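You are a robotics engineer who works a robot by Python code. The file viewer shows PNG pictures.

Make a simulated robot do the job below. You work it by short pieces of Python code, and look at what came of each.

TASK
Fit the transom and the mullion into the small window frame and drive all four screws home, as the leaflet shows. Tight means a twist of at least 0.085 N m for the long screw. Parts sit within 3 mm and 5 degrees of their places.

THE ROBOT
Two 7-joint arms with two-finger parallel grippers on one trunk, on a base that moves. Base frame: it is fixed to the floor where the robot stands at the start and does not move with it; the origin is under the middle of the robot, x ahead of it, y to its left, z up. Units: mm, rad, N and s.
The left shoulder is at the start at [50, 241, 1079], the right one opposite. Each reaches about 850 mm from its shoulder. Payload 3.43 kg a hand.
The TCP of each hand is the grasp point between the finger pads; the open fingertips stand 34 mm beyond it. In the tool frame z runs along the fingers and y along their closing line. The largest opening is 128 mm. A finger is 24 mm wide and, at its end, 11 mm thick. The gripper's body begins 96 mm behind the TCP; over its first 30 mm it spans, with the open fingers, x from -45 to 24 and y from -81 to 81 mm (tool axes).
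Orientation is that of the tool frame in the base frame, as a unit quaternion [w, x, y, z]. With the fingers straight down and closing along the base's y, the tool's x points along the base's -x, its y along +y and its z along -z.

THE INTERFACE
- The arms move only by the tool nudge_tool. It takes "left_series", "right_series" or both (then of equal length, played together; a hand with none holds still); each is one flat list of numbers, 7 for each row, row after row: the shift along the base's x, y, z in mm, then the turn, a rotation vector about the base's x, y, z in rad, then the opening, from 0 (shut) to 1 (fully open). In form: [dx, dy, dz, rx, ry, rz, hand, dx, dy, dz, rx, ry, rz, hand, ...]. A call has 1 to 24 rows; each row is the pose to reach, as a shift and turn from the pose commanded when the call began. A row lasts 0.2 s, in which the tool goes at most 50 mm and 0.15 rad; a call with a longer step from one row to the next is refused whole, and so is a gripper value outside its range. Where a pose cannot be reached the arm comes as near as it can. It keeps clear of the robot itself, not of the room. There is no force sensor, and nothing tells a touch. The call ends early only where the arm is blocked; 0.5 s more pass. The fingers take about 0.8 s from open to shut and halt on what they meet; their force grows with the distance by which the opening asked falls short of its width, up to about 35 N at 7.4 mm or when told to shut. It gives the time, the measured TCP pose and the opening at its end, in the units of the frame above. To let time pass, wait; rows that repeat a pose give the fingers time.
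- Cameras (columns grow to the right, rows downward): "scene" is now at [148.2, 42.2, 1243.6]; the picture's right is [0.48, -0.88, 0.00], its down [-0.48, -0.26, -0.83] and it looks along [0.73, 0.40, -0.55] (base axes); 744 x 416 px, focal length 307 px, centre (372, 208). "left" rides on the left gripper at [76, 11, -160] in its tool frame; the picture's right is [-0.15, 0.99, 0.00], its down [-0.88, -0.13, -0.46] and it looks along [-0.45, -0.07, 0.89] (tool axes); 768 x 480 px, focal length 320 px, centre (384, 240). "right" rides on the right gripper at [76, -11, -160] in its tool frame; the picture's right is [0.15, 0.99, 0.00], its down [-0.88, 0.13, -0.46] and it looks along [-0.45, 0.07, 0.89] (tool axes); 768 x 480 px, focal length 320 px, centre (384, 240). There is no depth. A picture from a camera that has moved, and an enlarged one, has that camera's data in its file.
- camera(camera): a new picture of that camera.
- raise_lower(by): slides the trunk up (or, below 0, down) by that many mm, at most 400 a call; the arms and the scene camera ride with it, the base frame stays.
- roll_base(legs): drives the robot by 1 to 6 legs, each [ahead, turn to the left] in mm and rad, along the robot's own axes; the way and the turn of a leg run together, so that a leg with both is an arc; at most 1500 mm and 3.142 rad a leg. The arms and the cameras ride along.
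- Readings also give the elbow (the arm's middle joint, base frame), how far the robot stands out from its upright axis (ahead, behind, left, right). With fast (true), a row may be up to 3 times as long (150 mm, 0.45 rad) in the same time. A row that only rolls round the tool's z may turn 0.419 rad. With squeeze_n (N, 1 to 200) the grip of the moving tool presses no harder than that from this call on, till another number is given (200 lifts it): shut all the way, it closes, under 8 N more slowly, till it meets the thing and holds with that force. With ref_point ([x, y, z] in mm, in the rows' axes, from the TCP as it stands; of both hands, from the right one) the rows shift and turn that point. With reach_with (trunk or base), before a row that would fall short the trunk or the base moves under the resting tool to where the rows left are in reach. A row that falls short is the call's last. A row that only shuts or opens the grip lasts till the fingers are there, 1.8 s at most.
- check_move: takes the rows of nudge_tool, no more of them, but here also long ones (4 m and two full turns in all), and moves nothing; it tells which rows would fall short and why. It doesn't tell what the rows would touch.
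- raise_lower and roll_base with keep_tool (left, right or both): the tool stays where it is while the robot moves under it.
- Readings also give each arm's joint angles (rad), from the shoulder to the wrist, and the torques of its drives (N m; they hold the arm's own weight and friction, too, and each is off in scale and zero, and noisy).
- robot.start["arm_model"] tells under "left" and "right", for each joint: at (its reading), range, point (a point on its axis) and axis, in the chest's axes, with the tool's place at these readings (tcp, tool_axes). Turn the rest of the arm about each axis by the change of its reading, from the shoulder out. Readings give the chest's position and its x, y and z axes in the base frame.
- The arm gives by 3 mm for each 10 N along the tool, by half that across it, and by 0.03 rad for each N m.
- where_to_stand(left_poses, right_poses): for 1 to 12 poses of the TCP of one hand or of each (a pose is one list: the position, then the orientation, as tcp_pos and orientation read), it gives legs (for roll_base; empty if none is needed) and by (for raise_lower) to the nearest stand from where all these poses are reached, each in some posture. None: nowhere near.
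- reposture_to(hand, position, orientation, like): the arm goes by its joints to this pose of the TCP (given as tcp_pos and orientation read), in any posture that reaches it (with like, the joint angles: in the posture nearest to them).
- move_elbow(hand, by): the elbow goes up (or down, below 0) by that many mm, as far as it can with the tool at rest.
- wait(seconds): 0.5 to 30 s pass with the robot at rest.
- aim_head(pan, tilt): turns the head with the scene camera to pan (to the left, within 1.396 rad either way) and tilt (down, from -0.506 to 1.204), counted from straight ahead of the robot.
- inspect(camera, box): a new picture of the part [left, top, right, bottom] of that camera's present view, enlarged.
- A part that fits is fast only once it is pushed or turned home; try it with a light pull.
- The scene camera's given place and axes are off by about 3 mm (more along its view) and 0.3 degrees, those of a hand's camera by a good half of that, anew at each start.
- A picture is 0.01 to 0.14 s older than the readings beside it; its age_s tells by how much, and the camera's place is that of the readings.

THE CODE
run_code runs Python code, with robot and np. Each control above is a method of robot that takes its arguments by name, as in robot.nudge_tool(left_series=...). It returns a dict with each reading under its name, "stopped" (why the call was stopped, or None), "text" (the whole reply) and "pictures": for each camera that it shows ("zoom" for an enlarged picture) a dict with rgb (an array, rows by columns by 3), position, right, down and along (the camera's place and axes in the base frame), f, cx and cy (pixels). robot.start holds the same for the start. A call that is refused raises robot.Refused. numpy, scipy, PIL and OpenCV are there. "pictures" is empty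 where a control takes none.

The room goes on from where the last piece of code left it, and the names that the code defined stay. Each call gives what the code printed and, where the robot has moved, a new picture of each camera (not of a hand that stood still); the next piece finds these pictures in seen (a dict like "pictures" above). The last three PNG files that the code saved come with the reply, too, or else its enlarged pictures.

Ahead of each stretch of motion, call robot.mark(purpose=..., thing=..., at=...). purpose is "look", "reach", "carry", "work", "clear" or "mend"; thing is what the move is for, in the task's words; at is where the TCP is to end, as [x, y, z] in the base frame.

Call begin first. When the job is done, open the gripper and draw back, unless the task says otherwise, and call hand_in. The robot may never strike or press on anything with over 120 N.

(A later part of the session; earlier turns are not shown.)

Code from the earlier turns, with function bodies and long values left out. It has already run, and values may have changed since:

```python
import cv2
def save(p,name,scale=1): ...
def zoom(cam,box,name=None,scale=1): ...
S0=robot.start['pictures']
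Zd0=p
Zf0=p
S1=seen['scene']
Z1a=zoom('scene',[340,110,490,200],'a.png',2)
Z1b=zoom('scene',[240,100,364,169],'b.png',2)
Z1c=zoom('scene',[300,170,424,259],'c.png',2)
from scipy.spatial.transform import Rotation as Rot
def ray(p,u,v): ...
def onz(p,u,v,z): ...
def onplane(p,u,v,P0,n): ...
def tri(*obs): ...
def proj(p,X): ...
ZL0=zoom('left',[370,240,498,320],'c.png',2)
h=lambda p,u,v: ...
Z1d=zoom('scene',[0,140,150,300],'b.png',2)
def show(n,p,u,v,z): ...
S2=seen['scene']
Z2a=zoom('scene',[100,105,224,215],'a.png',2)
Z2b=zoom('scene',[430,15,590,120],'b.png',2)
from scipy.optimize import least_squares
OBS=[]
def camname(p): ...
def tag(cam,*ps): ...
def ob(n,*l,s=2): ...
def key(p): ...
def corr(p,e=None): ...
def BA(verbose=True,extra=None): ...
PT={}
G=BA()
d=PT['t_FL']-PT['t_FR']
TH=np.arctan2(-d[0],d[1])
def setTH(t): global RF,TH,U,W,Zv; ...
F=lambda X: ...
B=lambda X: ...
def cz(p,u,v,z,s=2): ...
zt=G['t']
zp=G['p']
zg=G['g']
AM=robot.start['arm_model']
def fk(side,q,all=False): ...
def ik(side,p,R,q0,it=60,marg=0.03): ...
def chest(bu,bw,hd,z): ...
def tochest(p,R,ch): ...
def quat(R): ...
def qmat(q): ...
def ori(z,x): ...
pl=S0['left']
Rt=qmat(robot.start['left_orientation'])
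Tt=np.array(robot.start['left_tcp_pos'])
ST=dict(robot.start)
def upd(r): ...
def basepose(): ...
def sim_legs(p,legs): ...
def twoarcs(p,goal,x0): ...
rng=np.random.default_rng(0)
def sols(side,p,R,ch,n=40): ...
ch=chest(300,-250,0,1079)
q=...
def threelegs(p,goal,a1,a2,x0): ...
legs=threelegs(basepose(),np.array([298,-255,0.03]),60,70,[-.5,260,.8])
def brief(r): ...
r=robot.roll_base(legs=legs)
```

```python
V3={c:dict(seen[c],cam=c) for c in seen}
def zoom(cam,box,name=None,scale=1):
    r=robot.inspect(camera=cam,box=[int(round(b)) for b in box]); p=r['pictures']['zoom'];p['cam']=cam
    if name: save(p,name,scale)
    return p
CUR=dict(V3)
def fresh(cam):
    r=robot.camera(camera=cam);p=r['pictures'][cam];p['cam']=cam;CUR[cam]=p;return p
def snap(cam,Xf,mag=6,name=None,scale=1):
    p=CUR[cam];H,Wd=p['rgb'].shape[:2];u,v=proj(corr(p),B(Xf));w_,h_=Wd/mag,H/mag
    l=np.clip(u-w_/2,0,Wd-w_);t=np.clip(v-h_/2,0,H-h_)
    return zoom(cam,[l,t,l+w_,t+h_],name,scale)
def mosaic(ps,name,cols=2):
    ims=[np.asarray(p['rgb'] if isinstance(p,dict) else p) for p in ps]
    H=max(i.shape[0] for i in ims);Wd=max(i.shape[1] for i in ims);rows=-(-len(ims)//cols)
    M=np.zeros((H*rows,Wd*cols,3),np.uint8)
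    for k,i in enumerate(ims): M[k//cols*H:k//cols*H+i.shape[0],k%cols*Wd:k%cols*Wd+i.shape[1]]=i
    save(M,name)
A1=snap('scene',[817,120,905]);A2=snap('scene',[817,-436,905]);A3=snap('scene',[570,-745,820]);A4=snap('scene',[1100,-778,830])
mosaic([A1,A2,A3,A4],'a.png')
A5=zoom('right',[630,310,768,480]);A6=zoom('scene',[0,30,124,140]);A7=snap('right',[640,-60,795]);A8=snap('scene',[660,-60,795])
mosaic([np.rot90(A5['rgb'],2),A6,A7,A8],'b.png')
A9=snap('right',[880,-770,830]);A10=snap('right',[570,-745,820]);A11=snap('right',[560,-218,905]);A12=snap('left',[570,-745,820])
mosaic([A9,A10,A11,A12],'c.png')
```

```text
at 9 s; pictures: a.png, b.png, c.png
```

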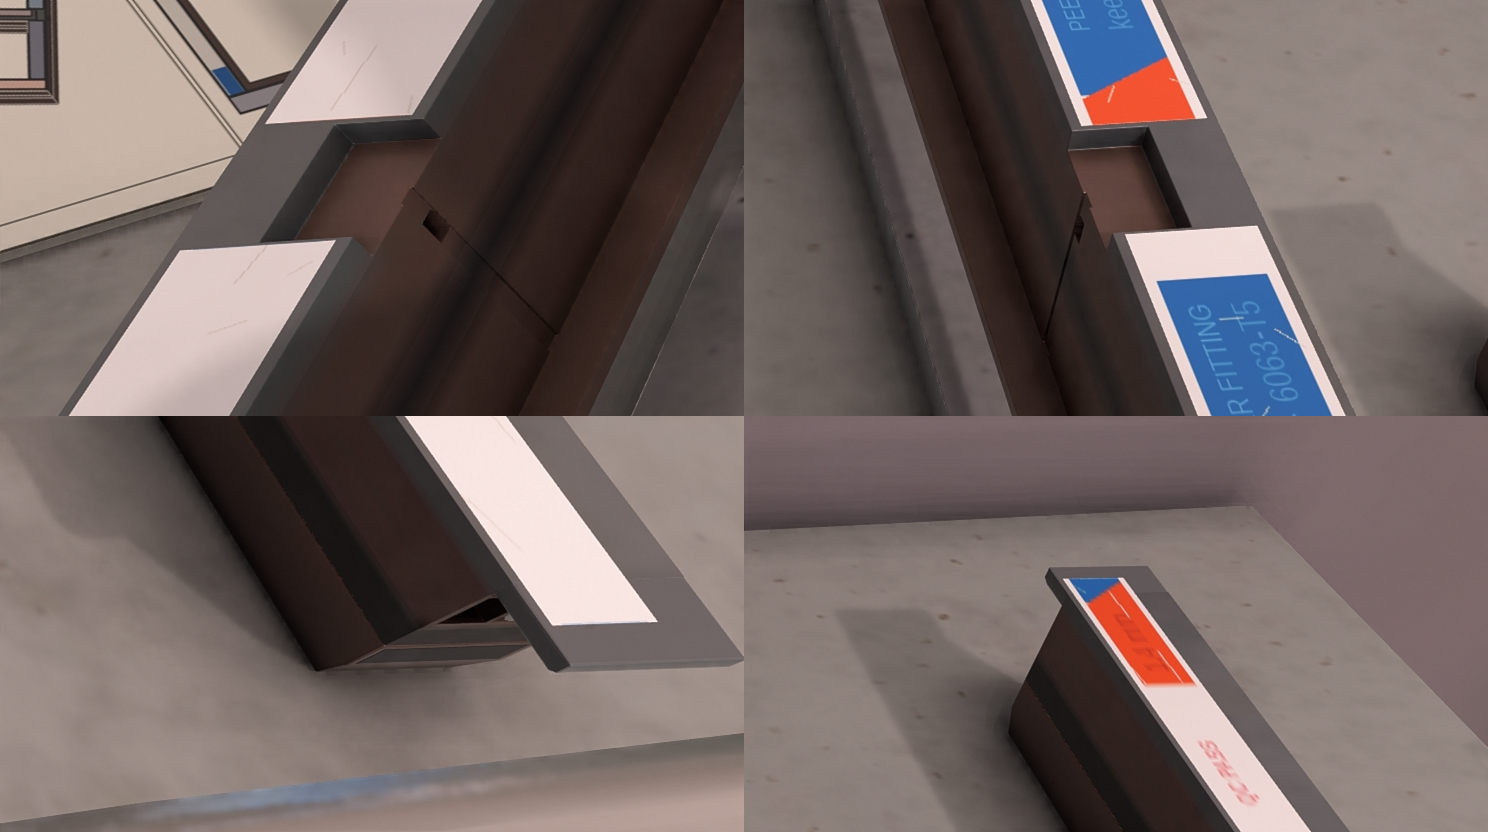

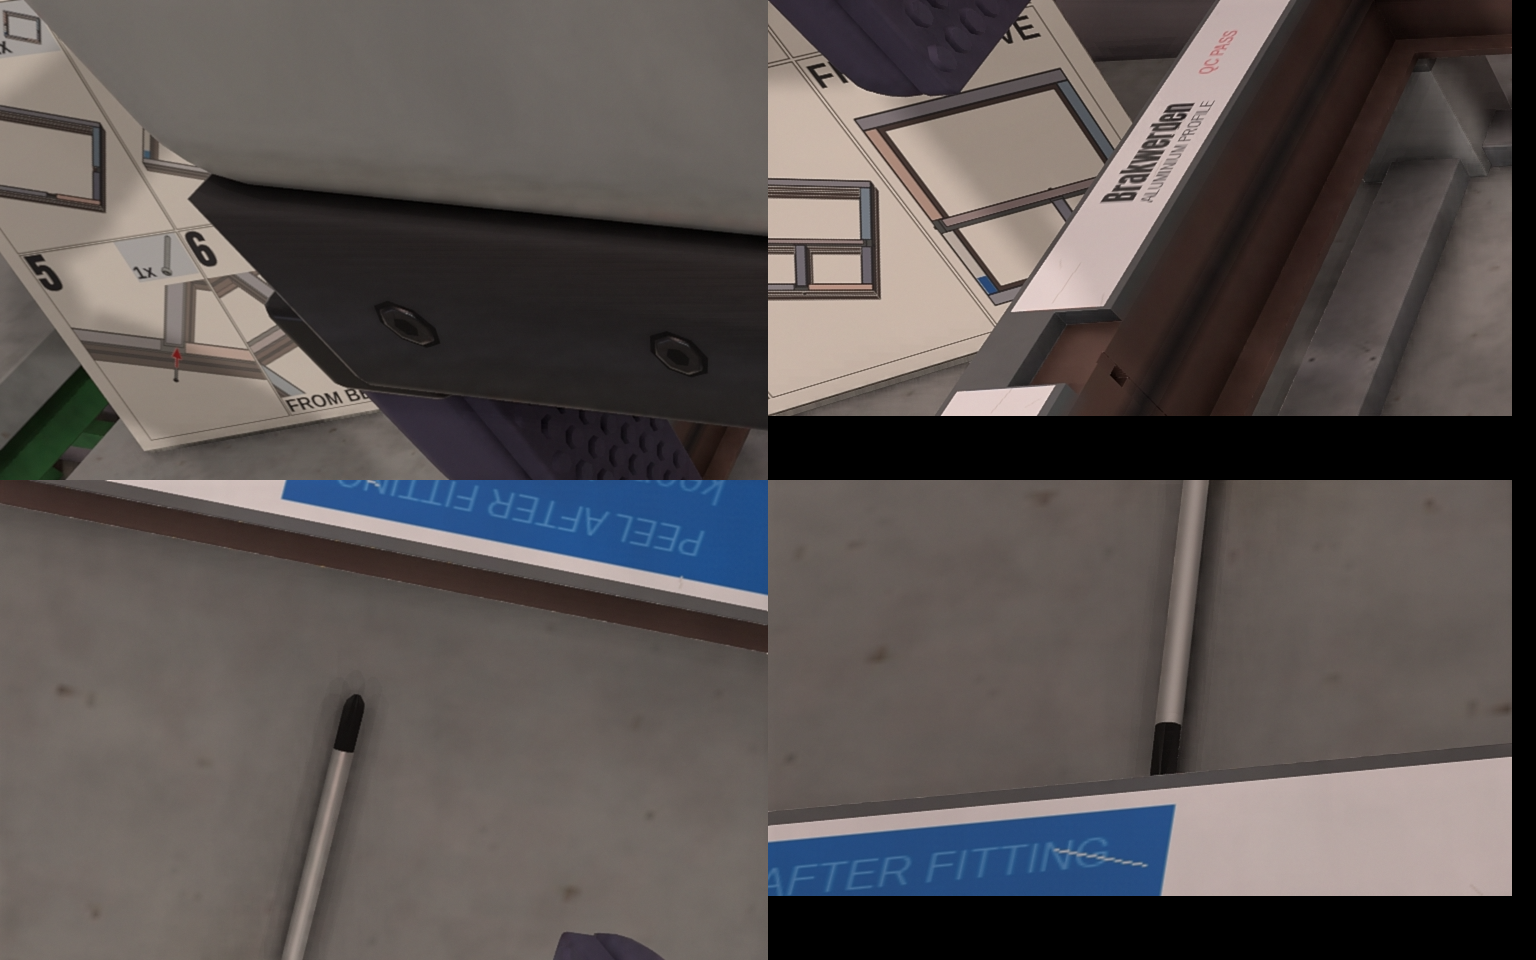

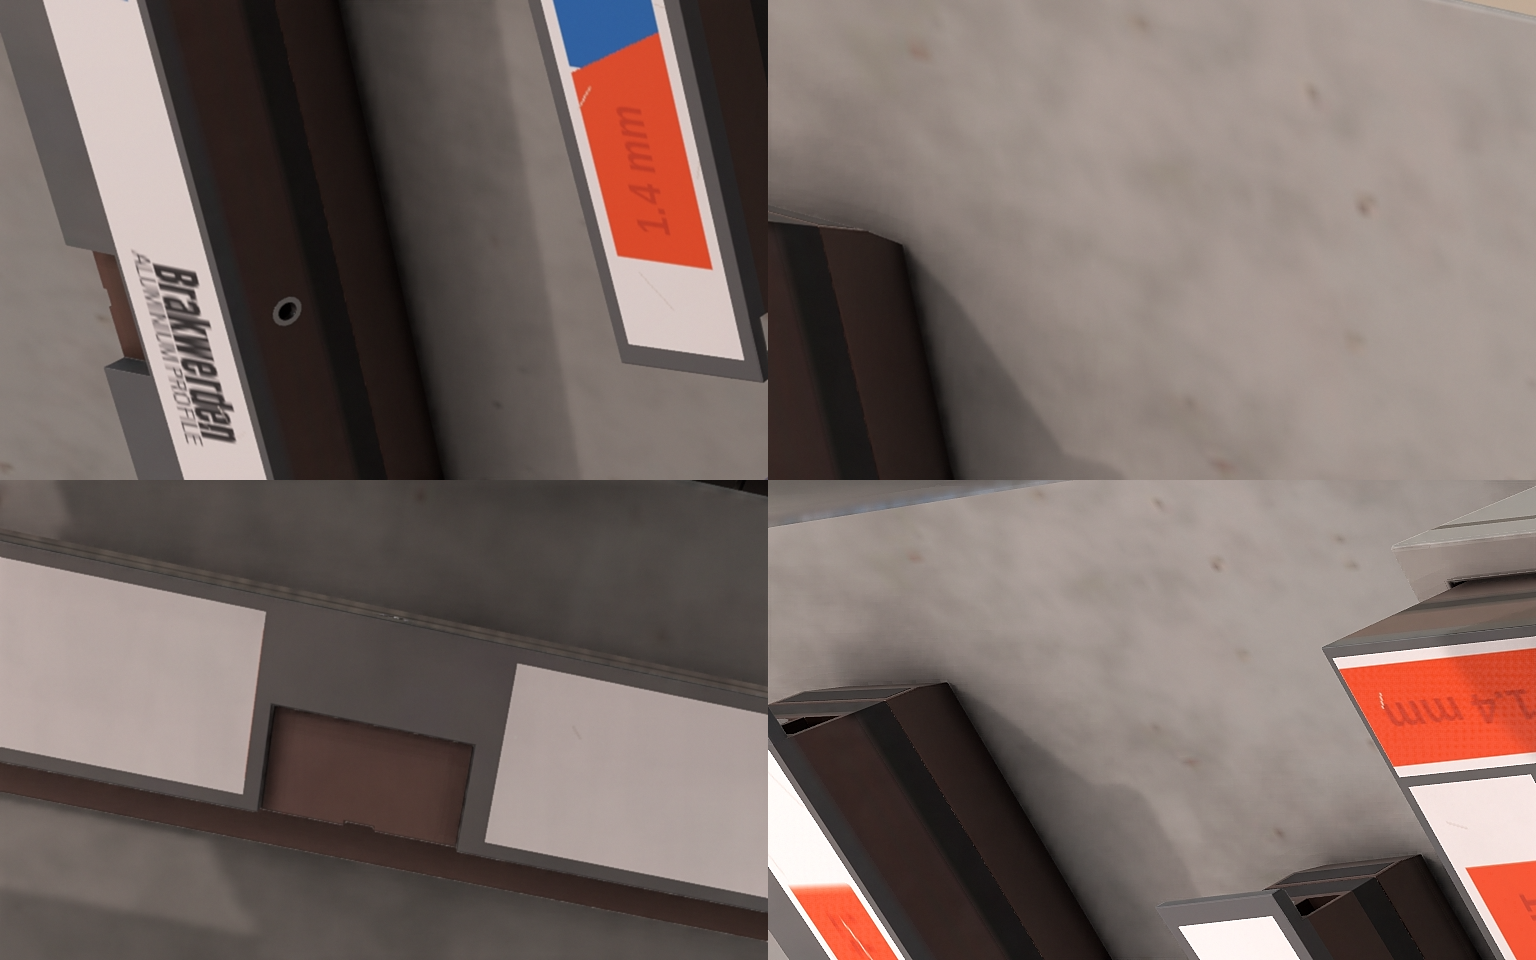

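```python
def ortho(p,C,e1=(0,-1,0),e2=(-1,0,0),half=8,res=0.1,cor=True):
    hx,hy=(half,half) if np.isscalar(half) else half
    nx,ny=int(2*hx/res),int(2*hy/res)
    a=(np.arange(nx)+.5)*res-hx;b=(np.arange(ny)+.5)*res-hy
    X=np.array(C,float)+a[None,:,None]*np.array(e1,float)+b[:,None,None]*np.array(e2,float)
    uv=proj(corr(p) if cor else p,B(X.reshape(-1,3))).reshape(ny,nx,2).astype(np.float32)-.5
    return cv2.remap(np.asarray(p['rgb']).astype(np.uint8),uv[...,0],uv[...,1],cv2.INTER_CUBIC)
def detect(p,C,search=3.0,e1=(0,-1,0),e2=(-1,0,0),win=1.8):
    half=8;res=.1;im=ortho(p,C,e1,e2,half,res)
    g=cv2.GaussianBlur(im[...,1].astype(np.float32),(0,0),2)
    ev=cv2.cornerMinEigenVal(g,25,3);yy,xx=np.mgrid[:g.shape[0],:g.shape[1]]
    ev=ev*(np.hypot(xx-79.5,yy-79.5)<search/res)
    y,x=np.unravel_index(ev.argmax(),ev.shape)
    c=np.array([[[x,y]]],np.float32);k=int(win/res)
    cv2.cornerSubPix(g,c,(k,k),(4,4),(3,60,.005));x,y=c[0,0]
    X=np.array(C,float)+((x+.5)*res-half)*np.array(e1)+((y+.5)*res-half)*np.array(e2)
    im=im.copy();cv2.drawMarker(im,(int(round(x)),int(round(y))),(0,255,0),cv2.MARKER_CROSS,14,1)
    return proj(corr(p),B(X)),X,im
zt=G['t']
seed=dict(t_L1=(A1,266,124),t_L2=(A1,414,116),t_L3=(A1,180,251),t_L4=(A1,336,240),t_R1=(A2,1081-744,126),t_R2=(A2,1207-744,118),t_R3=(A2,1125-744,235),t_R4=(A2,1257-744,226),t_Rb1=(A2,1157-744,281),t_Rb2=(A2,1267-744,274))
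for n,(p,u,v) in seed.items(): PT[n]=onz(corr(p),u,v,zt)
for n,(u,v) in dict(t_Rr1=(165,136),t_Rr2=(187,135),t_Lb1=(600,216),t_Lb2=(616,219)).items(): pass
PT['t_redd']=PT['t_redc']+B([-27,0,0])
TOP=['t_reda','t_redb','t_blua','t_blub','t_FLt','t_redc','t_redd','t_tp1','t_tp2','t_tp3','t_tp4']+list(seed)
def survey(cam,names,search=3.5,off=(0,0,0)):
    out=[];p0=CUR[cam];H,Wd=p0['rgb'].shape[:2];last=None
    for n in names:
        C=F(PT[n])+off;d=B(C)-p0['position']
        if d@p0['along']<30: continue
        u,v=proj(corr(p0),B(C))
        if not(6<u<Wd-6 and 6<v<H-6): continue
        p=snap(cam,C);uv,X,im=detect(p,C,search)
        cv2.putText(im,'%d %s%s'%(len(out),cam[0],n[1:]),(2,14),0,.45,(255,255,0),1)
        q={k:v for k,v in p.items() if k!='rgb'}
        out.append((n,q,uv[0],uv[1],im,X-F(PT[n])))
    return out
SV={c:survey(c,TOP,4.5) for c in('scene','right','left')}
for c,n in zip(SV,'abc'):
    mosaic([o[4] for o in SV[c]],n+'.png',8);print(c,[(i,o[0],np.round(o[5][:2],1).tolist()) for i,o in enumerate(SV[c])])
```

```text
scene [(0, 't_reda', [0.7, -0.2]), (1, 't_redb', [1.3, -0.3]), (2, 't_blua', [0.5, -0.8]), (3, 't_blub', [1.2, -0.7]), (4, 't_redc', [1.5, -1.3]), (5, 't_redd', [0.7, -1.4]), (6, 't_tp1', [0.9, -0.9]), (7, 't_tp2', [0.9, -0.9]), (8, 't_tp3', [0.7, -0.8]), (9, 't_tp4', [1.1, -0.8]), (10, 't_L1', [-0.0, 0.3]), (11, 't_L2', [0.3, 0.6]), (12, 't_L3', [0.2, 0.1]), (13, 't_L4', [0.1, -0.0]), (14, 't_R1', [-0.2, -0.1]), (15, 't_R2', [-0.1, 3.1]), (16, 't_R3', [0.4, -0.1]), (17, 't_R4', [0.2, -0.2]), (18, 't_Rb1', [-0.0, 0.2]), (19, 't_Rb2', [0.2, -0.0])]
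right [(0, 't_reda', [1.4, -1.1]), (1, 't_redb', [2.0, -1.3]), (2, 't_blua', [1.2, -1.1]), (3, 't_blub', [1.8, -1.0]), (4, 't_FLt', [1.6, -1.1]), (5, 't_redc', [2.1, -1.7]), (6, 't_redd', [1.3, -1.7]), (7, 't_tp1', [1.6, -1.1]), (8, 't_tp2', [1.6, -1.1]), (9, 't_tp3', [1.3, -1.1]), (10, 't_tp4', [1.7, -1.1]), (11, 't_L1', [2.6, -1.8]), (12, 't_L2', [2.9, 2.7]), (13, 't_L3', [-0.1, 1.4]), (14, 't_L4', [1.0, -4.0]), (15, 't_R1', [1.4, 0.3]), (16, 't_R2', [0.4, 3.0]), (17, 't_R3', [3.7, 0.9]), (18, 't_R4', [2.5, 1.1]), (19, 't_Rb1', [3.7, -3.3]), (20, 't_Rb2', [3.4, -2.9])]
left [(0, 't_reda', [-0.5, 0.2]), (1, 't_redb', [0.1, 0.1]), (2, 't_blua', [-0.5, 0.5]), (3, 't_blub', [0.1, 0.6]), (4, 't_FLt', [-0.5, -0.3]), (5, 't_redc', [0.6, 1.4]), (6, 't_redd', [-0.1, 1.4]), (7, 't_tp1', [-0.0, 1.0]), (8, 't_tp2', [-0.1, 1.0]), (9, 't_tp3', [-0.2, 0.9]), (10, 't_tp4', [1.5, 4.8]), (11, 't_L1', [-0.1, -0.5]), (12, 't_L2', [1.4, 3.0]), (13, 't_L3', [-5.1, 0.7]), (14, 't_L4', [-3.9, 0.7]), (15, 't_R1', [-3.0, -3.9]), (16, 't_R2', [0.0, 2.2]), (17, 't_R3', [1.8, 3.7]), (18, 't_R4', [4.1, 3.1]), (19, 't_Rb1', [1.8, -4.3]), (20, 't_Rb2', [0.3, 2.3])]
at 9 s; pictures: a.png, b.png, c.png
```

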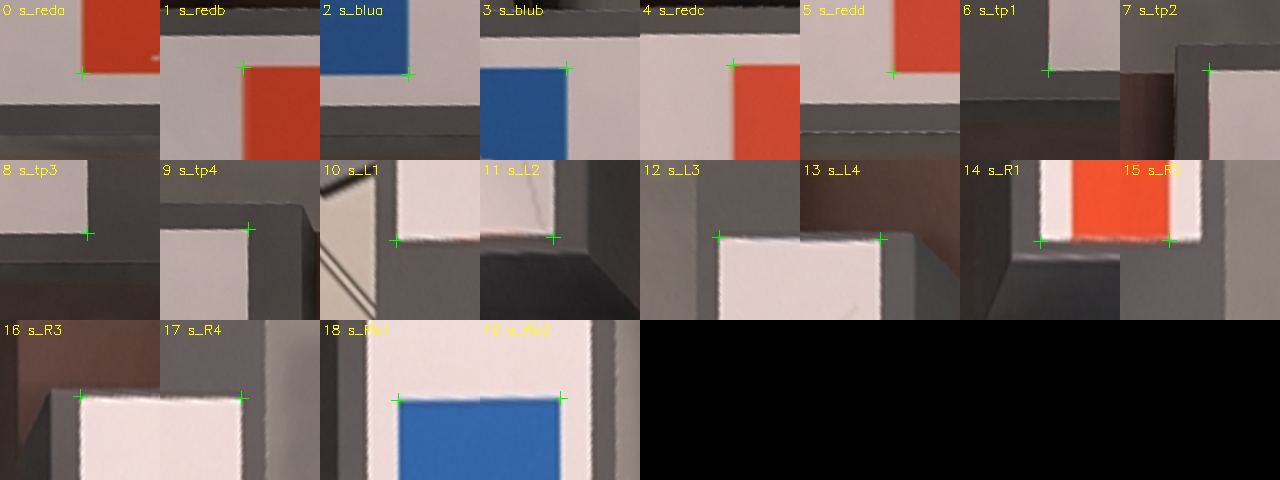

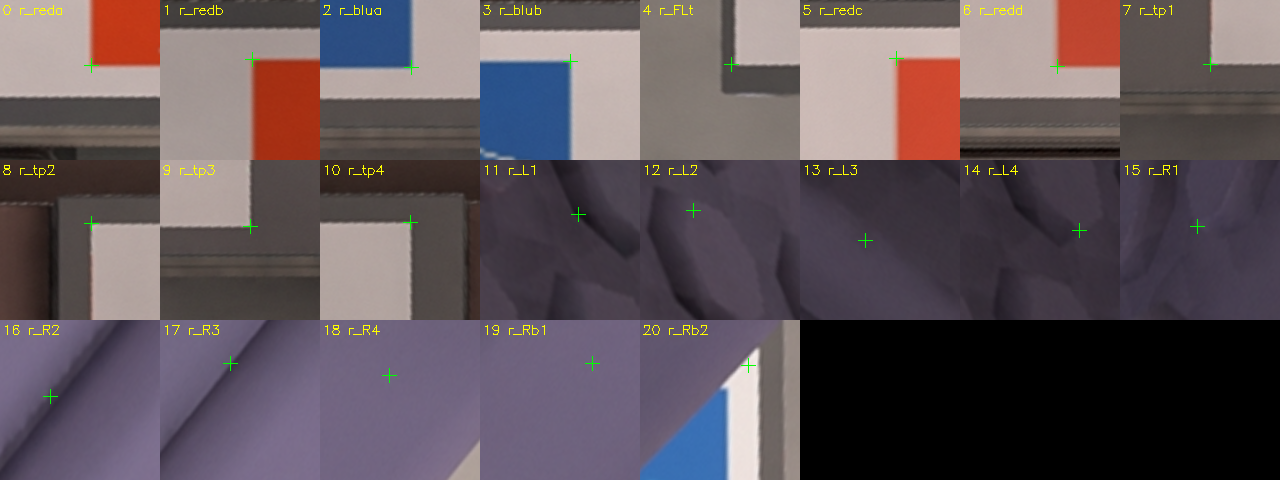

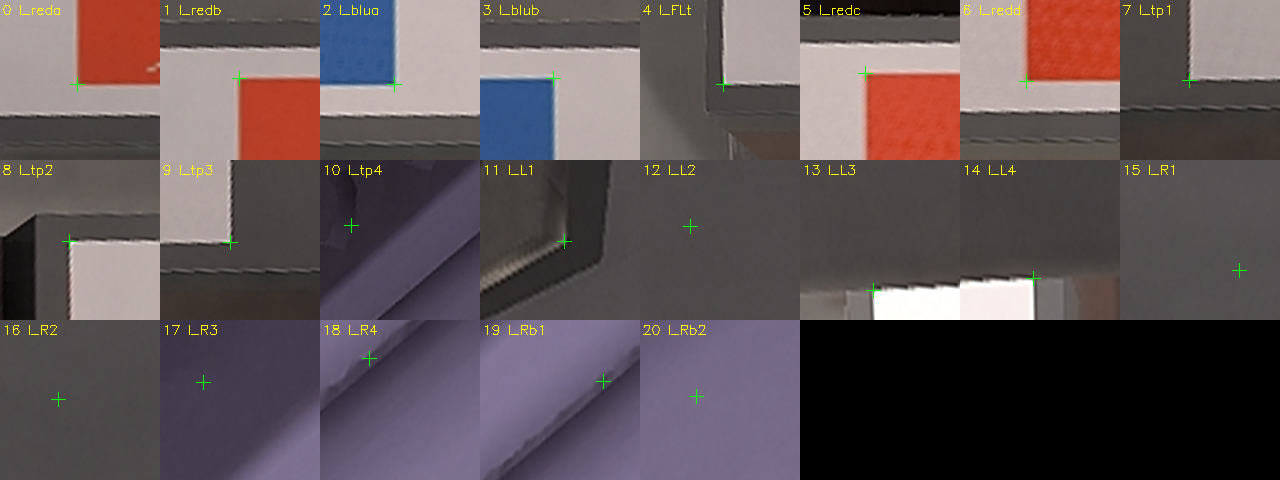

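```python
def accept(sv,idx):
    for i in idx: OBS.append(sv[i][:4])
accept(SV['scene'],[i for i in range(20) if i!=15]);accept(SV['right'],[0,1,2,3,5,6,7,8,9,10]);accept(SV['left'],range(10))
ob('t_L1',(Z1d,46,472));ob('t_L2',(Z1d,188,433));ob('t_L3',(Z1d,28,540));ob('t_L4',(Z1d,176,498))
ob('t_R1',(Z1b,834,557));ob('t_R3',(Z1b,930,620));ob('t_R4',(Z1b,1063,580));ob('t_Rb1',(Z1b,988,641));ob('t_Rb2',(Z1b,1098,610))
ob('g_Tb',(A3,317,671-416),(A10,903-768,244),(A12,948-768,683-480),s=1)
ob('g_Mb',(A12,1421-768,855-480),s=1)
ob('p_Tt1',(A3,553,625-416),s=1);ob('p_Tt1',(Z1a,1143,611),(Z2b,1226,250))
ob('p_Tt2',(A3,658,622-416),s=1);ob('p_Tt2',(Z1a,1194,591),(Z2b,1292,234))
ob('p_T3',(A4,1049-744,568-416),s=1);ob('p_T3',(Z1a,127,102));ob('p_T4',(A4,1147-744,566-416),s=1);ob('p_T4',(Z1a,197,85))
ob('p_Mt3',(A9,744,360),s=1);ob('p_Mt3',(Z1a,168,377));ob('p_Mt4',(A9,629,345),s=1);ob('p_Mt4',(Z1a,241,353))
ob('p_Tn1',(A9,105,367),s=1);ob('p_Tn1',(Z1a,494,227));ob('p_Tn2',(A9,66,244),s=1);ob('p_Tn2',(Z1a,560,259))
ob('Thole',(A9,287,311),s=1);ob('Thole',(Z1a,445,303))
ob('p_Mt1',(A12,1271-768,916-480),s=1);ob('p_Mt1',(Z1a,656,630),(Z2b,691,197));ob('p_Mt2',(A12,1178-768,927-480),s=1);ob('p_Mt2',(Z1a,726,597),(Z2b,777,173))
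G=BA(False)
Bk1=snap('right',[609,341,825]);Bk2=snap('left',[609,341,825]);Bk3=snap('scene',[900,-775,830]);Bk4=snap('scene',[650,-622,820])
mosaic([Bk1,Bk2,Bk3,Bk4],'a.png')
for n in sorted(PT): print(n,F(PT[n]))
```

```text
cost 32.82240973836194 rms px 0.3438261905125586 {'g': np.float64(782.3), 'p': np.float64(837.1), 's': np.float64(839.1), 't': np.float64(911.6)} [1.08 1.01 1.61 0.85]
scene [-0.82  4.43 -2.19] [ 1.17  2.76 -1.72] sd [0.68 0.75 0.74] [0.81 0.84 0.85]
left [ 1.02  0.97 -0.19] [ 0.7  -1.58 -0.07] sd [0.67 0.97 0.9 ] [1.58 1.16 1.17]
right [-0.87  0.16 -0.85] [ 0.71  0.38 -0.27] sd [0.68 0.77 0.9 ] [1.29 1.16 1.1 ]
  big t_R1 scene [-1.53  0.13]
  big p_T4 scene [ 2.59 -0.16]
FH [ 539.41 -218.47  896.18]
Thole [ 901.95 -746.35  821.84]
b1 [568.96 300.97 817.47]
b2 [571.11 382.05 814.66]
g_Mb [ 654.51 -605.52  782.25]
g_Tb [ 576.32 -729.06  782.45]
g_b3 [569.34 301.29 782.3 ]
g_b4 [568.99 380.09 782.36]
g_j1 [527.31  91.53 782.32]
g_j2 [527.25 163.39 781.99]
g_j3 [ 528.15 -409.54  782.29]
g_j4 [ 527.77 -480.48  782.38]
p_M1 [ 639.23 -603.13  837.11]
p_M2 [ 640.41 -642.    837.11]
p_Mt1 [ 647.22 -607.83  837.06]
p_Mt2 [ 647.97 -639.23  837.12]
p_Mt3 [ 883.17 -603.44  837.14]
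p_Mt4 [ 884.06 -635.48  837.12]
p_T1 [ 554.19 -724.9   837.11]
p_T2 [ 551.61 -764.08  837.11]
p_T3 [1130.06 -761.14  837.11]
p_T4 [1128.03 -800.29  837.11]
p_Tn1 [ 920.33 -787.47  837.11]
p_Tn2 [ 879.09 -785.25  837.12]
p_Tt1 [ 563.59 -728.45  837.1 ]
p_Tt2 [ 561.99 -751.98  837.15]
s_0 [589.64 321.37 839.11]
s_1 [589.52 361.44 839.11]
s_2 [629.38 321.35 839.12]
s_3 [629.34 361.34 839.12]
t_FL [539.87 150.45 911.6 ]
t_FLt [542.31 148.98 911.69]
t_FR [ 540.35 -467.6   911.62]
t_L1 [841.   148.67 911.63]
t_L2 [840.78 114.43 911.67]
t_L3 [797.32 148.6  911.62]
t_L4 [797.54 114.66 911.54]
t_R1 [ 842.03 -431.15  911.63]
t_R2 [ 841.57 -464.56  912.44]
t_R3 [ 798.59 -431.16  911.6 ]
t_R4 [ 798.58 -465.23  911.62]
t_Rb1 [ 780.54 -434.36  911.65]
t_Rb2 [ 780.56 -462.17  911.6 ]
t_blua [ 546.01 -126.26  911.7 ]
t_blub [ 573.82 -126.23  911.55]
t_reda [545.58  49.33 911.72]
t_redb [573.36  49.52 911.54]
t_redc [ 574.48 -412.47  911.56]
t_redd [ 546.63 -412.51  911.6 ]
t_tp1 [ 543.13 -242.81  911.61]
t_tp2 [ 577.21 -242.75  911.6 ]
t_tp3 [ 543.06 -192.89  911.63]
t_tp4 [ 577.1  -192.86  911.59]
at 9 s; pictures: a.png
```

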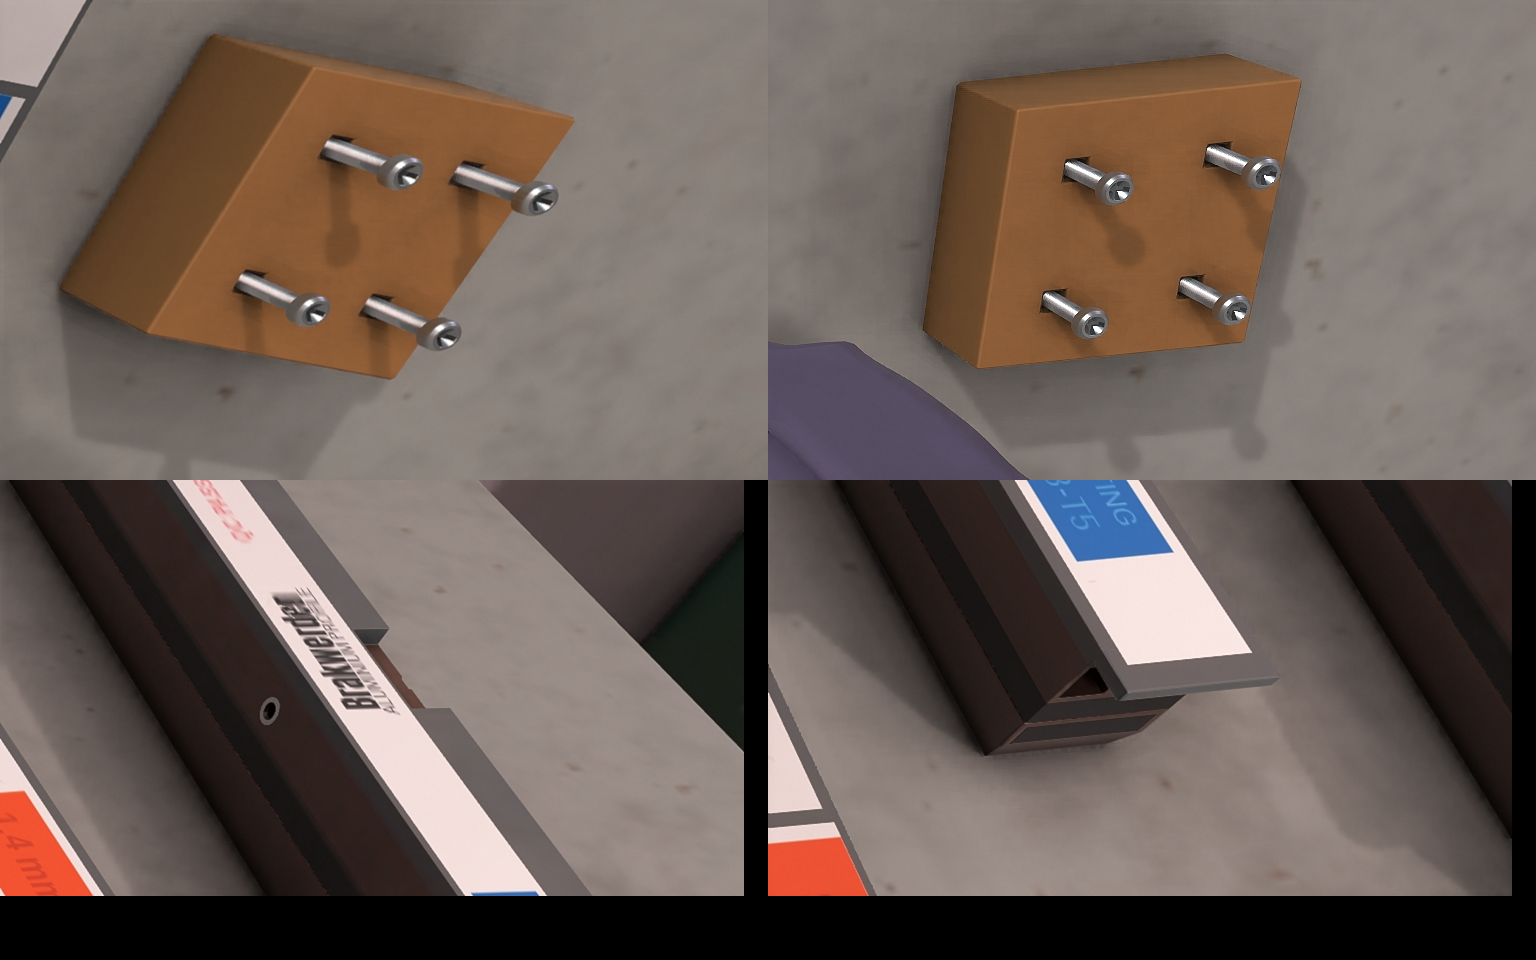

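```python
d=PT['t_reda']+PT['t_redb']-PT['t_redd']-PT['t_redc'];setTH(np.arctan2(-d[0],d[1]));print(TH)
for n in ['t_L1','t_L3','t_R1','t_R3','t_tp1','t_tp3','FH','p_T1','p_T2','p_T3','p_T4','t_FL','t_FR']: print(n,F(PT[n]))
from scipy.interpolate import CubicSpline,PchipInterpolator
def pose(s): return F(ST[s+'_tcp_pos']),qmat(ST[s+'_orientation'])
GRIP={'left':1.0,'right':1.0}
def dense(s,wps,rnd=40):
    # wps: list of (pos_frame, R_base, grip mm or None); corners are rounded
    p0,R0=pose(s);Ps=[p0];Rs=[R0];Gs=[GRIP[s]]
    for p,R,g in wps:
        Ps.append(Ps[-1] if p is None else np.array(p,float));Rs.append(Rs[-1] if R is None else R);Gs.append(Gs[-1] if g is None else g/128.)
    P=[Ps[0]];Q=[Rot.from_matrix(Rs[0]).as_quat()];Gg=[Gs[0]]
    for i in range(1,len(Ps)):
        rv=Rot.from_matrix(Rs[i]@Rs[i-1].T).as_rotvec();L=max(np.linalg.norm(Ps[i]-Ps[i-1]),np.linalg.norm(rv)*333,1)
        n=int(np.ceil(L))
        for k in range(1,n+1):
            t=k/n;P.append(Ps[i-1]+(Ps[i]-Ps[i-1])*t);q=(Rot.from_rotvec(rv*t)*Rot.from_matrix(Rs[i-1])).as_quat()
            Q.append(q if q@Q[-1]>0 else -q);Gg.append(Gs[i-1]+(Gs[i]-Gs[i-1])*t)
    A=np.hstack([P,Q,np.array(Gg)[:,None]]);N=len(A);C=np.vstack([np.zeros(8),np.cumsum(A,0)]);S=A.copy()
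    for i in range(N):
        k=min(rnd,i,N-1-i);S[i]=(C[i+k+1]-C[i-k])/(2*k+1)
    S[:,3:7]/=np.linalg.norm(S[:,3:7],axis=1)[:,None]
    return S
def cost(S,v,wv):
    dp=np.linalg.norm(np.diff(S[:,:3],axis=0),axis=1);dr=(Rot.from_quat(S[1:,3:7])*Rot.from_quat(S[:-1,3:7]).inv()).magnitude()
    return np.concatenate([[0],np.cumsum(np.maximum(np.maximum(dp/v,dr/wv),1e-6))])
def sample(S,c,n,ease=True):
    wts=np.ones(n)
    if ease and n>=4: wts[0]=.55;wts[-1]=.4;wts[-2]=.8
    t=np.cumsum(wts)/wts.sum()*c[-1]
    return np.array([np.interp(t,c,S[:,j]) for j in range(8)]).T
def torows(s,X,p0=None,R0=None):
    if p0 is None: p0,R0=pose(s)
    rows=[];prev=np.zeros(3)
    for x in X:
        rv=(Rot.from_quat(x[3:7])*Rot.from_matrix(R0).inv()).as_rotvec();a=np.linalg.norm(rv)
        if a>1e-6:
            cands=[rv*(1+2*np.pi*k/a) for k in(-1,0,1)];rv=min(cands,key=lambda c:np.linalg.norm(c-prev))
        prev=rv;rows.append(np.concatenate([B(x[:3]-p0),rv,[np.clip(x[7],0,1)]]))
    return np.array(rows)
def plan(v=46,wv=.142,rnd=40,n=None,**hands):
    D={s:dense(s,w,rnd) for s,w in hands.items()};Cs={s:cost(S,v,wv) for s,S in D.items()}
    m=max(c[-1] for c in Cs.values());n=n or int(np.ceil(m+(1.25 if m>2.75 else 0)))
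    return {s:sample(D[s],Cs[s],max(n,1)) for s in D}
def curchest():
    ax=np.array(ST['chest axes']).T;return np.array(ST['chest position']),ax
def simulate(s,X,every=3,q=None,ch=None):
    q=np.array(ST[s+'_joint angles']) if q is None else q;ch=ch or curchest()
    for i,x in enumerate(X):
        q,e=ik(s,*tochest(B(x[:3]),Rot.from_quat(x[3:7]).as_matrix(),ch),q)
        if every and (i%every==every-1 or i==len(X)-1 or e>2e-3): print(i,x[:3].round(0),q,round(e,3),'elb',F(ch[0]+ch[1]@fk(s,q,True)[2][3]).round(0))
    return q
def check(PL):
    r=robot.check_move(**{s+'_series':torows(s,X[:24]).ravel().tolist() for s,X in PL.items()});print(r['text'])
def run(PL,quiet=False,**kw):
    n=len(next(iter(PL.values())));k=int(np.ceil(n/24));parts=np.array_split(np.arange(n),k);org={s:pose(s) for s in PL}
    for idx in parts:
        ser={}
        for s,X in PL.items():
            ser[s+'_series']=torows(s,X[idx],*org[s]).ravel().tolist();x=X[idx[-1]];org[s]=(x[:3],Rot.from_quat(x[3:7]).as_matrix())
        r=robot.nudge_tool(**ser,**kw);upd(r)
        for s,X in PL.items(): GRIP[s]=float(np.clip(X[idx[-1]][7],0,1))
        if r['stopped']: break
    if not quiet or r['stopped']: brief(r)
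    return r
def yawR(a,lean=0):
    return ori([0,0,-1],[np.cos(a),np.sin(a),0])
Tn=(F(PT['p_T1'])+F(PT['p_T2']))/2;Tf=(F(PT['p_T3'])+F(PT['p_T4']))/2;TC=(Tn+Tf)/2;TA=np.arctan2((Tf-Tn)[1],(Tf-Tn)[0]);print(TC,TA,np.linalg.norm(Tf-Tn))
PL=plan(wv=.148,right=[([730,-470,1090],yawR(np.pi/2),105),([TC[0],TC[1],925],yawR(TA),80)],n=24)
print(len(PL['right']));simulate('right',PL['right']);check(PL)
```

```text
0.2828835834547796
t_L1 [841.35 146.69 911.63]
t_L3 [797.67 146.72 911.62]
t_R1 [ 841.01 -433.14  911.63]
t_R3 [ 797.58 -433.05  911.6 ]
t_tp1 [ 542.55 -244.09  911.61]
t_tp3 [ 542.6  -194.17  911.63]
FH [ 538.9  -219.74  896.18]
p_T1 [ 552.48 -726.21  837.11]
p_T2 [ 549.8  -765.38  837.11]
p_T3 [1128.26 -763.81  837.11]
p_T4 [1126.14 -802.94  837.11]
t_FL [540.22 149.18 911.6 ]
t_FR [ 539.25 -468.87  911.62]
[ 839.17 -764.58  837.11] -0.06514492475236858 577.2861657017984
24
2 [ 629. -255. 1147.] [ 2.22  0.21 -1.33  1.51 -0.92  1.92 -1.28] 0.0 elb [ 604. -532. 1269.]
5 [ 663. -329. 1127.] [ 2.21  0.44 -1.44  1.63 -0.93  1.9  -1.01] 0.0 elb [ 595. -601. 1254.]
8 [ 698. -403. 1108.] [ 2.21  0.63 -1.55  1.67 -0.99  1.9  -0.78] 0.0 elb [ 576. -656. 1236.]
11 [ 732. -477. 1085.] [ 2.21  0.79 -1.65  1.65 -1.08  1.9  -0.58] 0.0 elb [ 556. -696. 1216.]
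14 [ 761. -554. 1043.] [ 2.17  0.94 -1.76  1.61 -1.2   1.86 -0.38] 0.0 elb [ 535. -730. 1188.]
17 [ 790. -631. 1000.] [ 2.12  1.04 -1.85  1.49 -1.32  1.79 -0.2 ] 0.0 elb [ 522. -748. 1165.]
20 [ 818. -708.  957.] [ 2.04  1.06 -1.91  1.26 -1.38  1.71 -0.04] 0.0 elb [ 524. -751. 1149.]
23 [ 839. -765.  925.] [ 1.95  1.01 -1.94  1.   -1.38  1.63  0.06] 0.0 elb [ 540. -743. 1138.]
right hand would fall short: row 1, 2, 3, 4, 5, 6, 7, 8, 9, 10, 11, 12, 13, 14, 15, 16, 17, 18, 19, 20, 21, 22, 23, 24 (row 1: the arm would meet the robot's body; short by 7.0 mm and 0.035 rad; another posture of the arm reaches the last pose; with reach_with the robot looks for a place from which the rows are in reach)
at 9 s; pictures: scene
```

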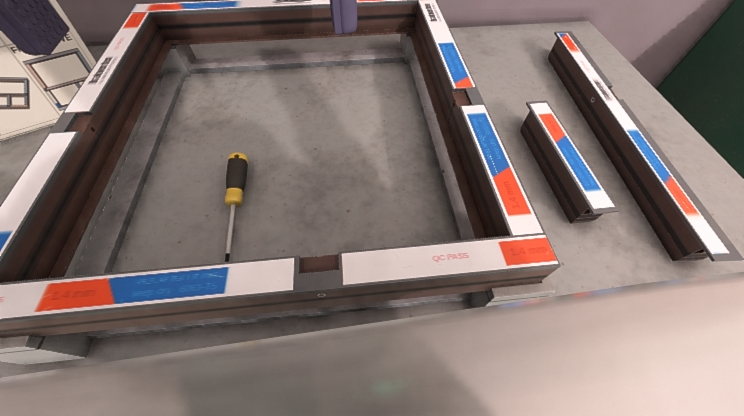

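```python
p0,R0=pose('right')
PL=plan(wv=.148,rnd=30,right=[([660,-205,1150],yawR(np.pi-.12),120),([750,-480,1070],yawR(np.pi/2),100),([TC[0],TC[1],925],yawR(TA),80)])
print(len(PL['right']));simulate('right',PL['right']);check(PL)
```

```text
24
2 [ 671. -239. 1140.] [ 2.18  0.14 -1.37  1.35 -1.    1.93 -1.42] 0.0 elb [ 613. -510. 1260.]
5 [ 698. -321. 1116.] [ 2.17  0.39 -1.46  1.53 -1.01  1.9  -1.11] 0.0 elb [ 607. -587. 1246.]
8 [ 725. -403. 1093.] [ 2.16  0.61 -1.56  1.61 -1.05  1.88 -0.86] 0.0 elb [ 587. -650. 1227.]
11 [ 751. -484. 1068.] [ 2.16  0.79 -1.66  1.62 -1.14  1.87 -0.64] 0.0 elb [ 562. -696. 1206.]
14 [ 775. -559. 1030.] [ 2.13  0.94 -1.76  1.58 -1.24  1.83 -0.43] 0.0 elb [ 541. -728. 1182.]
17 [ 798. -634.  991.] [ 2.08  1.03 -1.84  1.46 -1.33  1.78 -0.23] 0.0 elb [ 527. -746. 1161.]
20 [ 822. -709.  953.] [ 2.01  1.05 -1.89  1.24 -1.39  1.7  -0.05] 0.0 elb [ 527. -750. 1146.]
23 [ 839. -765.  925.] [ 1.94  1.02 -1.92  1.   -1.39  1.64  0.06] 0.0 elb [ 540. -743. 1137.]
every row is in reach
at 9 s; pictures: scene
```

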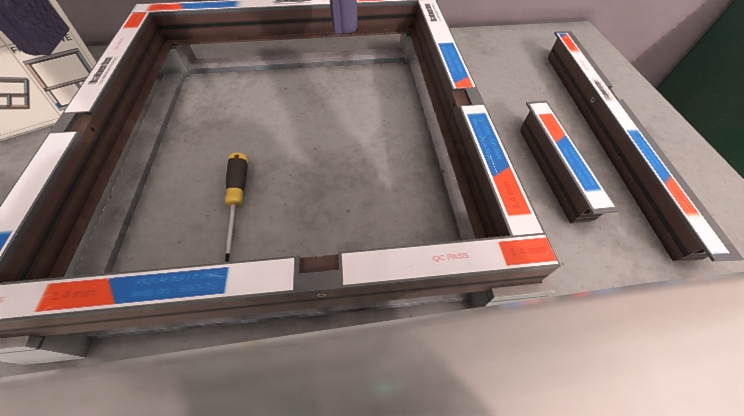

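```python
robot.mark(purpose="reach", thing="transom", at=B([TC[0],TC[1],841]).tolist())
r=run(PL)
```

```text
t 14.1 stopped None base [ 301.59 -257.21    0.04] chest z 1078.7 out [620.0, 280.0, 526.0, 596.0]
left tcp [ 483.82  -13.28 1209.7 ] z [-0.0, -0.002, -1.0] x [-0.999, -0.039, 0.0] gap 128.1 elb [ 322.52  196.69 1306.1 ]
   q [0.106, 2.339, 0.955, 1.871, -0.367, 1.997, -2.166] tq [1.84, 5.73, 1.61, -4.43, 0.06, 0.02, -0.02]
right tcp [ 839.57 -767.03  925.8 ] z [0.0, 0.0, -1.0] x [0.998, -0.068, 0.0] gap 84.2 elb [ 542.34 -734.47 1158.1 ]
   q [2.073, 0.967, -2.203, 0.983, -1.227, 1.559, 0.03] tq [12.76, -3.38, 5.31, -1.96, 0.15, -0.15, -0.05]
  > right joints allow a turn about the tool's z of: [2.967, -2.967]
at 14 s; pictures: scene, right
```

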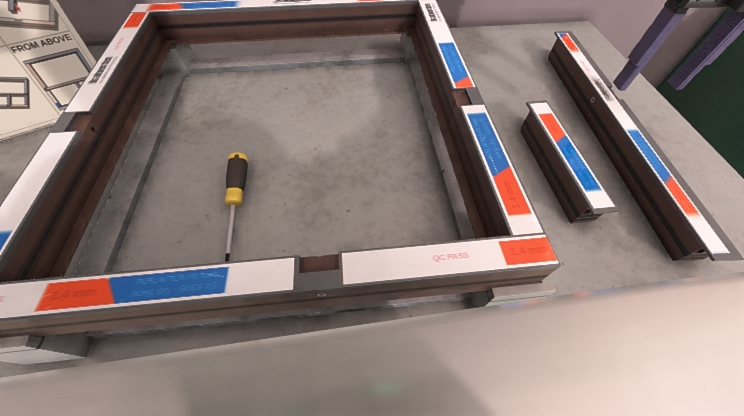

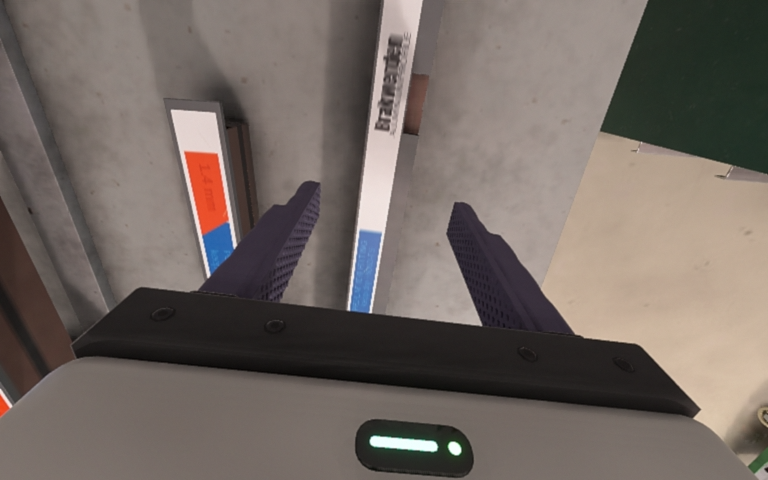

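```python
def cur():
    for c in seen:
        if c in('scene','left','right'): CUR[c]=dict(seen[c],cam=c)
def grid(im,C,half,res,step=10,e1=(0,-1,0),e2=(-1,0,0)):
    im=im.copy();hx,hy=(half,half) if np.isscalar(half) else half;C=np.array(C,float);e1=np.array(e1);e2=np.array(e2)
    c1=C@e1;c2=C@e2
    for a in np.arange(np.ceil((c1-hx)/step)*step,c1+hx,step):
        x=int(round((a-c1+hx)/res-.5));ov=im.copy();cv2.line(ov,(x,0),(x,im.shape[0]),(0,255,0),1);im=cv2.addWeighted(im,.65,ov,.35,0);cv2.putText(im,'%g'%(a*e1.sum()),(x+2,12),0,.4,(255,255,0),1)
    for a in np.arange(np.ceil((c2-hy)/step)*step,c2+hy,step):
        y=int(round((a-c2+hy)/res-.5));ov=im.copy();cv2.line(ov,(0,y),(im.shape[1],y),(0,255,0),1);im=cv2.addWeighted(im,.65,ov,.35,0);cv2.putText(im,'%g'%(a*e2.sum()),(2,y-2),0,.4,(255,255,0),1)
    return im
def og(p,C,half=40,res=.125,step=10,e1=(0,-1,0),e2=(-1,0,0)): return grid(ortho(p,C,e1,e2,half,res),C,half,res,step,e1,e2)
cur()
a=snap('right',[890,-768,837],3);b=snap('right',[790,-762,837],4);c=snap('scene',[890,-768,837]);d=snap('scene',[790,-762,837])
mosaic([og(a,[895,-768,837.1]),og(c,[895,-768,837.1]),og(b,[790,-762,837.1]),og(d,[790,-762,837.1])],'a.png')
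for k in range(3):
    r=robot.check_move(right_series=[0,0,0,0,0,0,.6]);print(r.keys())
    break
p=fresh('right');print(F(p['position']));p=fresh('right');print(F(p['position']))
```

```text
dict_keys(['stopped', 'text', 'every row is in reach', 'pictures'])
[ 914.76 -759.52 1086.5 ]
[ 914.76 -759.52 1086.5 ]
at 14 s; pictures: scene, a.png
```

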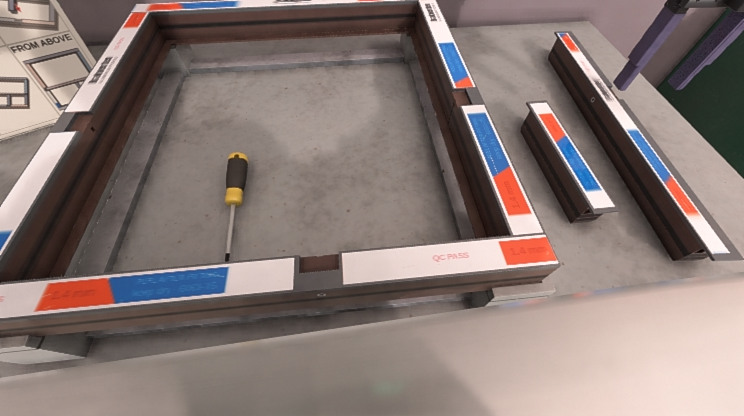

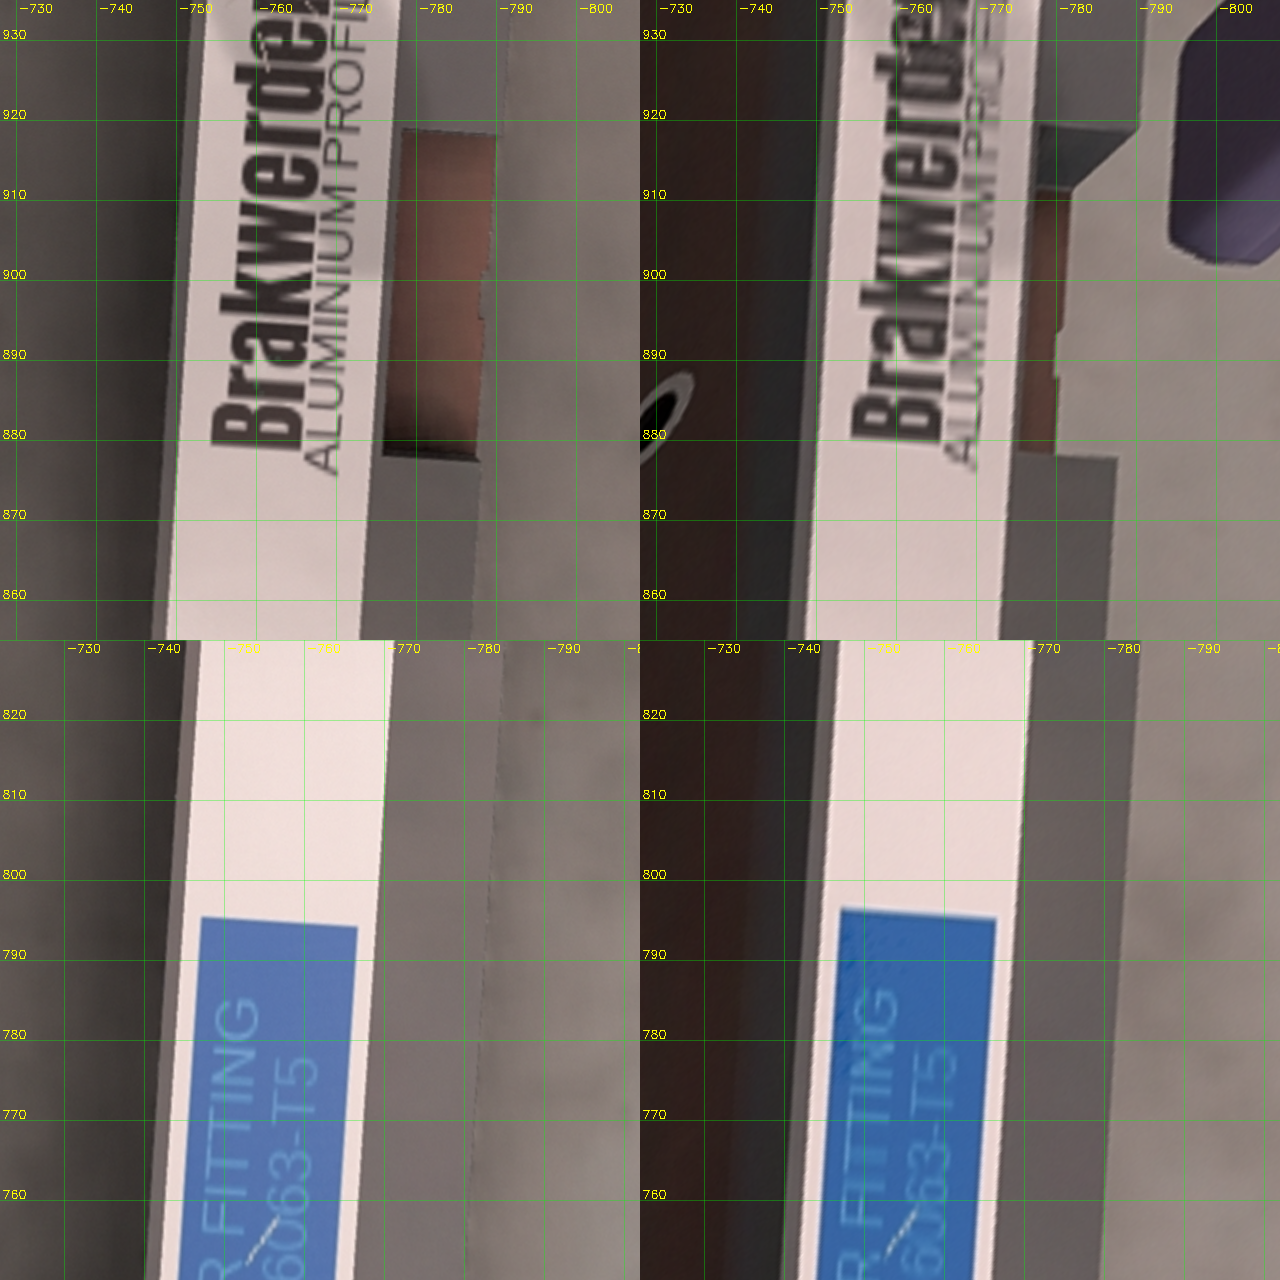

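```python
def addpt(n,C,views,search=2):
    ims=[]
    for p in views:
        uv,X,im=detect(p,C,search);OBS.append((n,{k:v for k,v in p.items() if k!='rgb'},uv[0],uv[1]));ims.append(im);print(n,p['cam'],X)
    PT.setdefault(n,B(C));return ims
ims=addpt('p_Tb1',[795.8,-747.2,837.1],[b,d])+addpt('p_Tb2',[794.7,-766.6,837.1],[b,d])
for n,C in (('p_Mt3',None),('p_Mt4',None)):
    C=F(PT[n]);p=snap('right',C);ims+=addpt(n,C,[p],3)
mosaic(ims,'a.png',6)
def hold(PL,n,grip=None):
    out={}
    for s,X in PL.items():
        x=X[-1].copy()
        if grip is not None and s in grip: x[7]=grip[s]/128
        out[s]=np.vstack([X]+[x]*n)
    return out
PL=hold(plan(v=28,right=[([839.2,-765.7,832],yawR(TA),70)]),1,{'right':0})
print(PL['right'][:,[0,1,2,7]])
r=run(PL)
```

```text
p_Tb1 right [ 794.45 -748.05  837.1 ]
p_Tb1 scene [ 796.42 -747.06  837.1 ]
p_Tb2 right [ 794.14 -766.76  837.1 ]
p_Tb2 scene [ 795.11 -766.56  837.1 ]
p_Mt3 right [ 880.92 -605.72  837.14]
p_Mt4 right [ 881.34 -637.78  837.12]
[[ 839.52 -766.84  912.04    0.61]
 [ 839.42 -766.48  887.03    0.59]
 [ 839.32 -766.13  862.02    0.57]
 [ 839.24 -765.84  842.01    0.56]
 [ 839.2  -765.7   832.      0.55]
 [ 839.2  -765.7   832.      0.  ]]
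t 16.7 stopped None base [ 303.34 -258.02    0.04] chest z 1079.7 out [618.0, 280.0, 526.0, 594.0]
left tcp [ 483.82  -13.28 1209.6 ] z [-0.0, -0.002, -1.0] x [-0.999, -0.039, 0.0] gap 128.1 elb [ 319.67  194.4  1305.4 ]
   q [0.108, 2.335, 0.953, 1.878, -0.367, 1.991, -2.164] tq [2.02, 5.39, 1.71, -4.41, 0.07, 0.0, -0.02]
right tcp [ 838.21 -763.83  831.9 ] z [0.002, -0.0, -1.0] x [0.998, -0.062, 0.002] gap 40.0 elb [ 543.26 -747.45 1119.3 ]
   q [1.845, 1.023, -2.108, 1.049, -1.295, 1.384, 0.065] tq [13.24, -1.4, 5.52, -1.53, 0.04, -0.08, -0.13]
  > right joints allow a turn about the tool's z of: [2.967, -2.967]
at 17 s; pictures: scene, right, a.png
```

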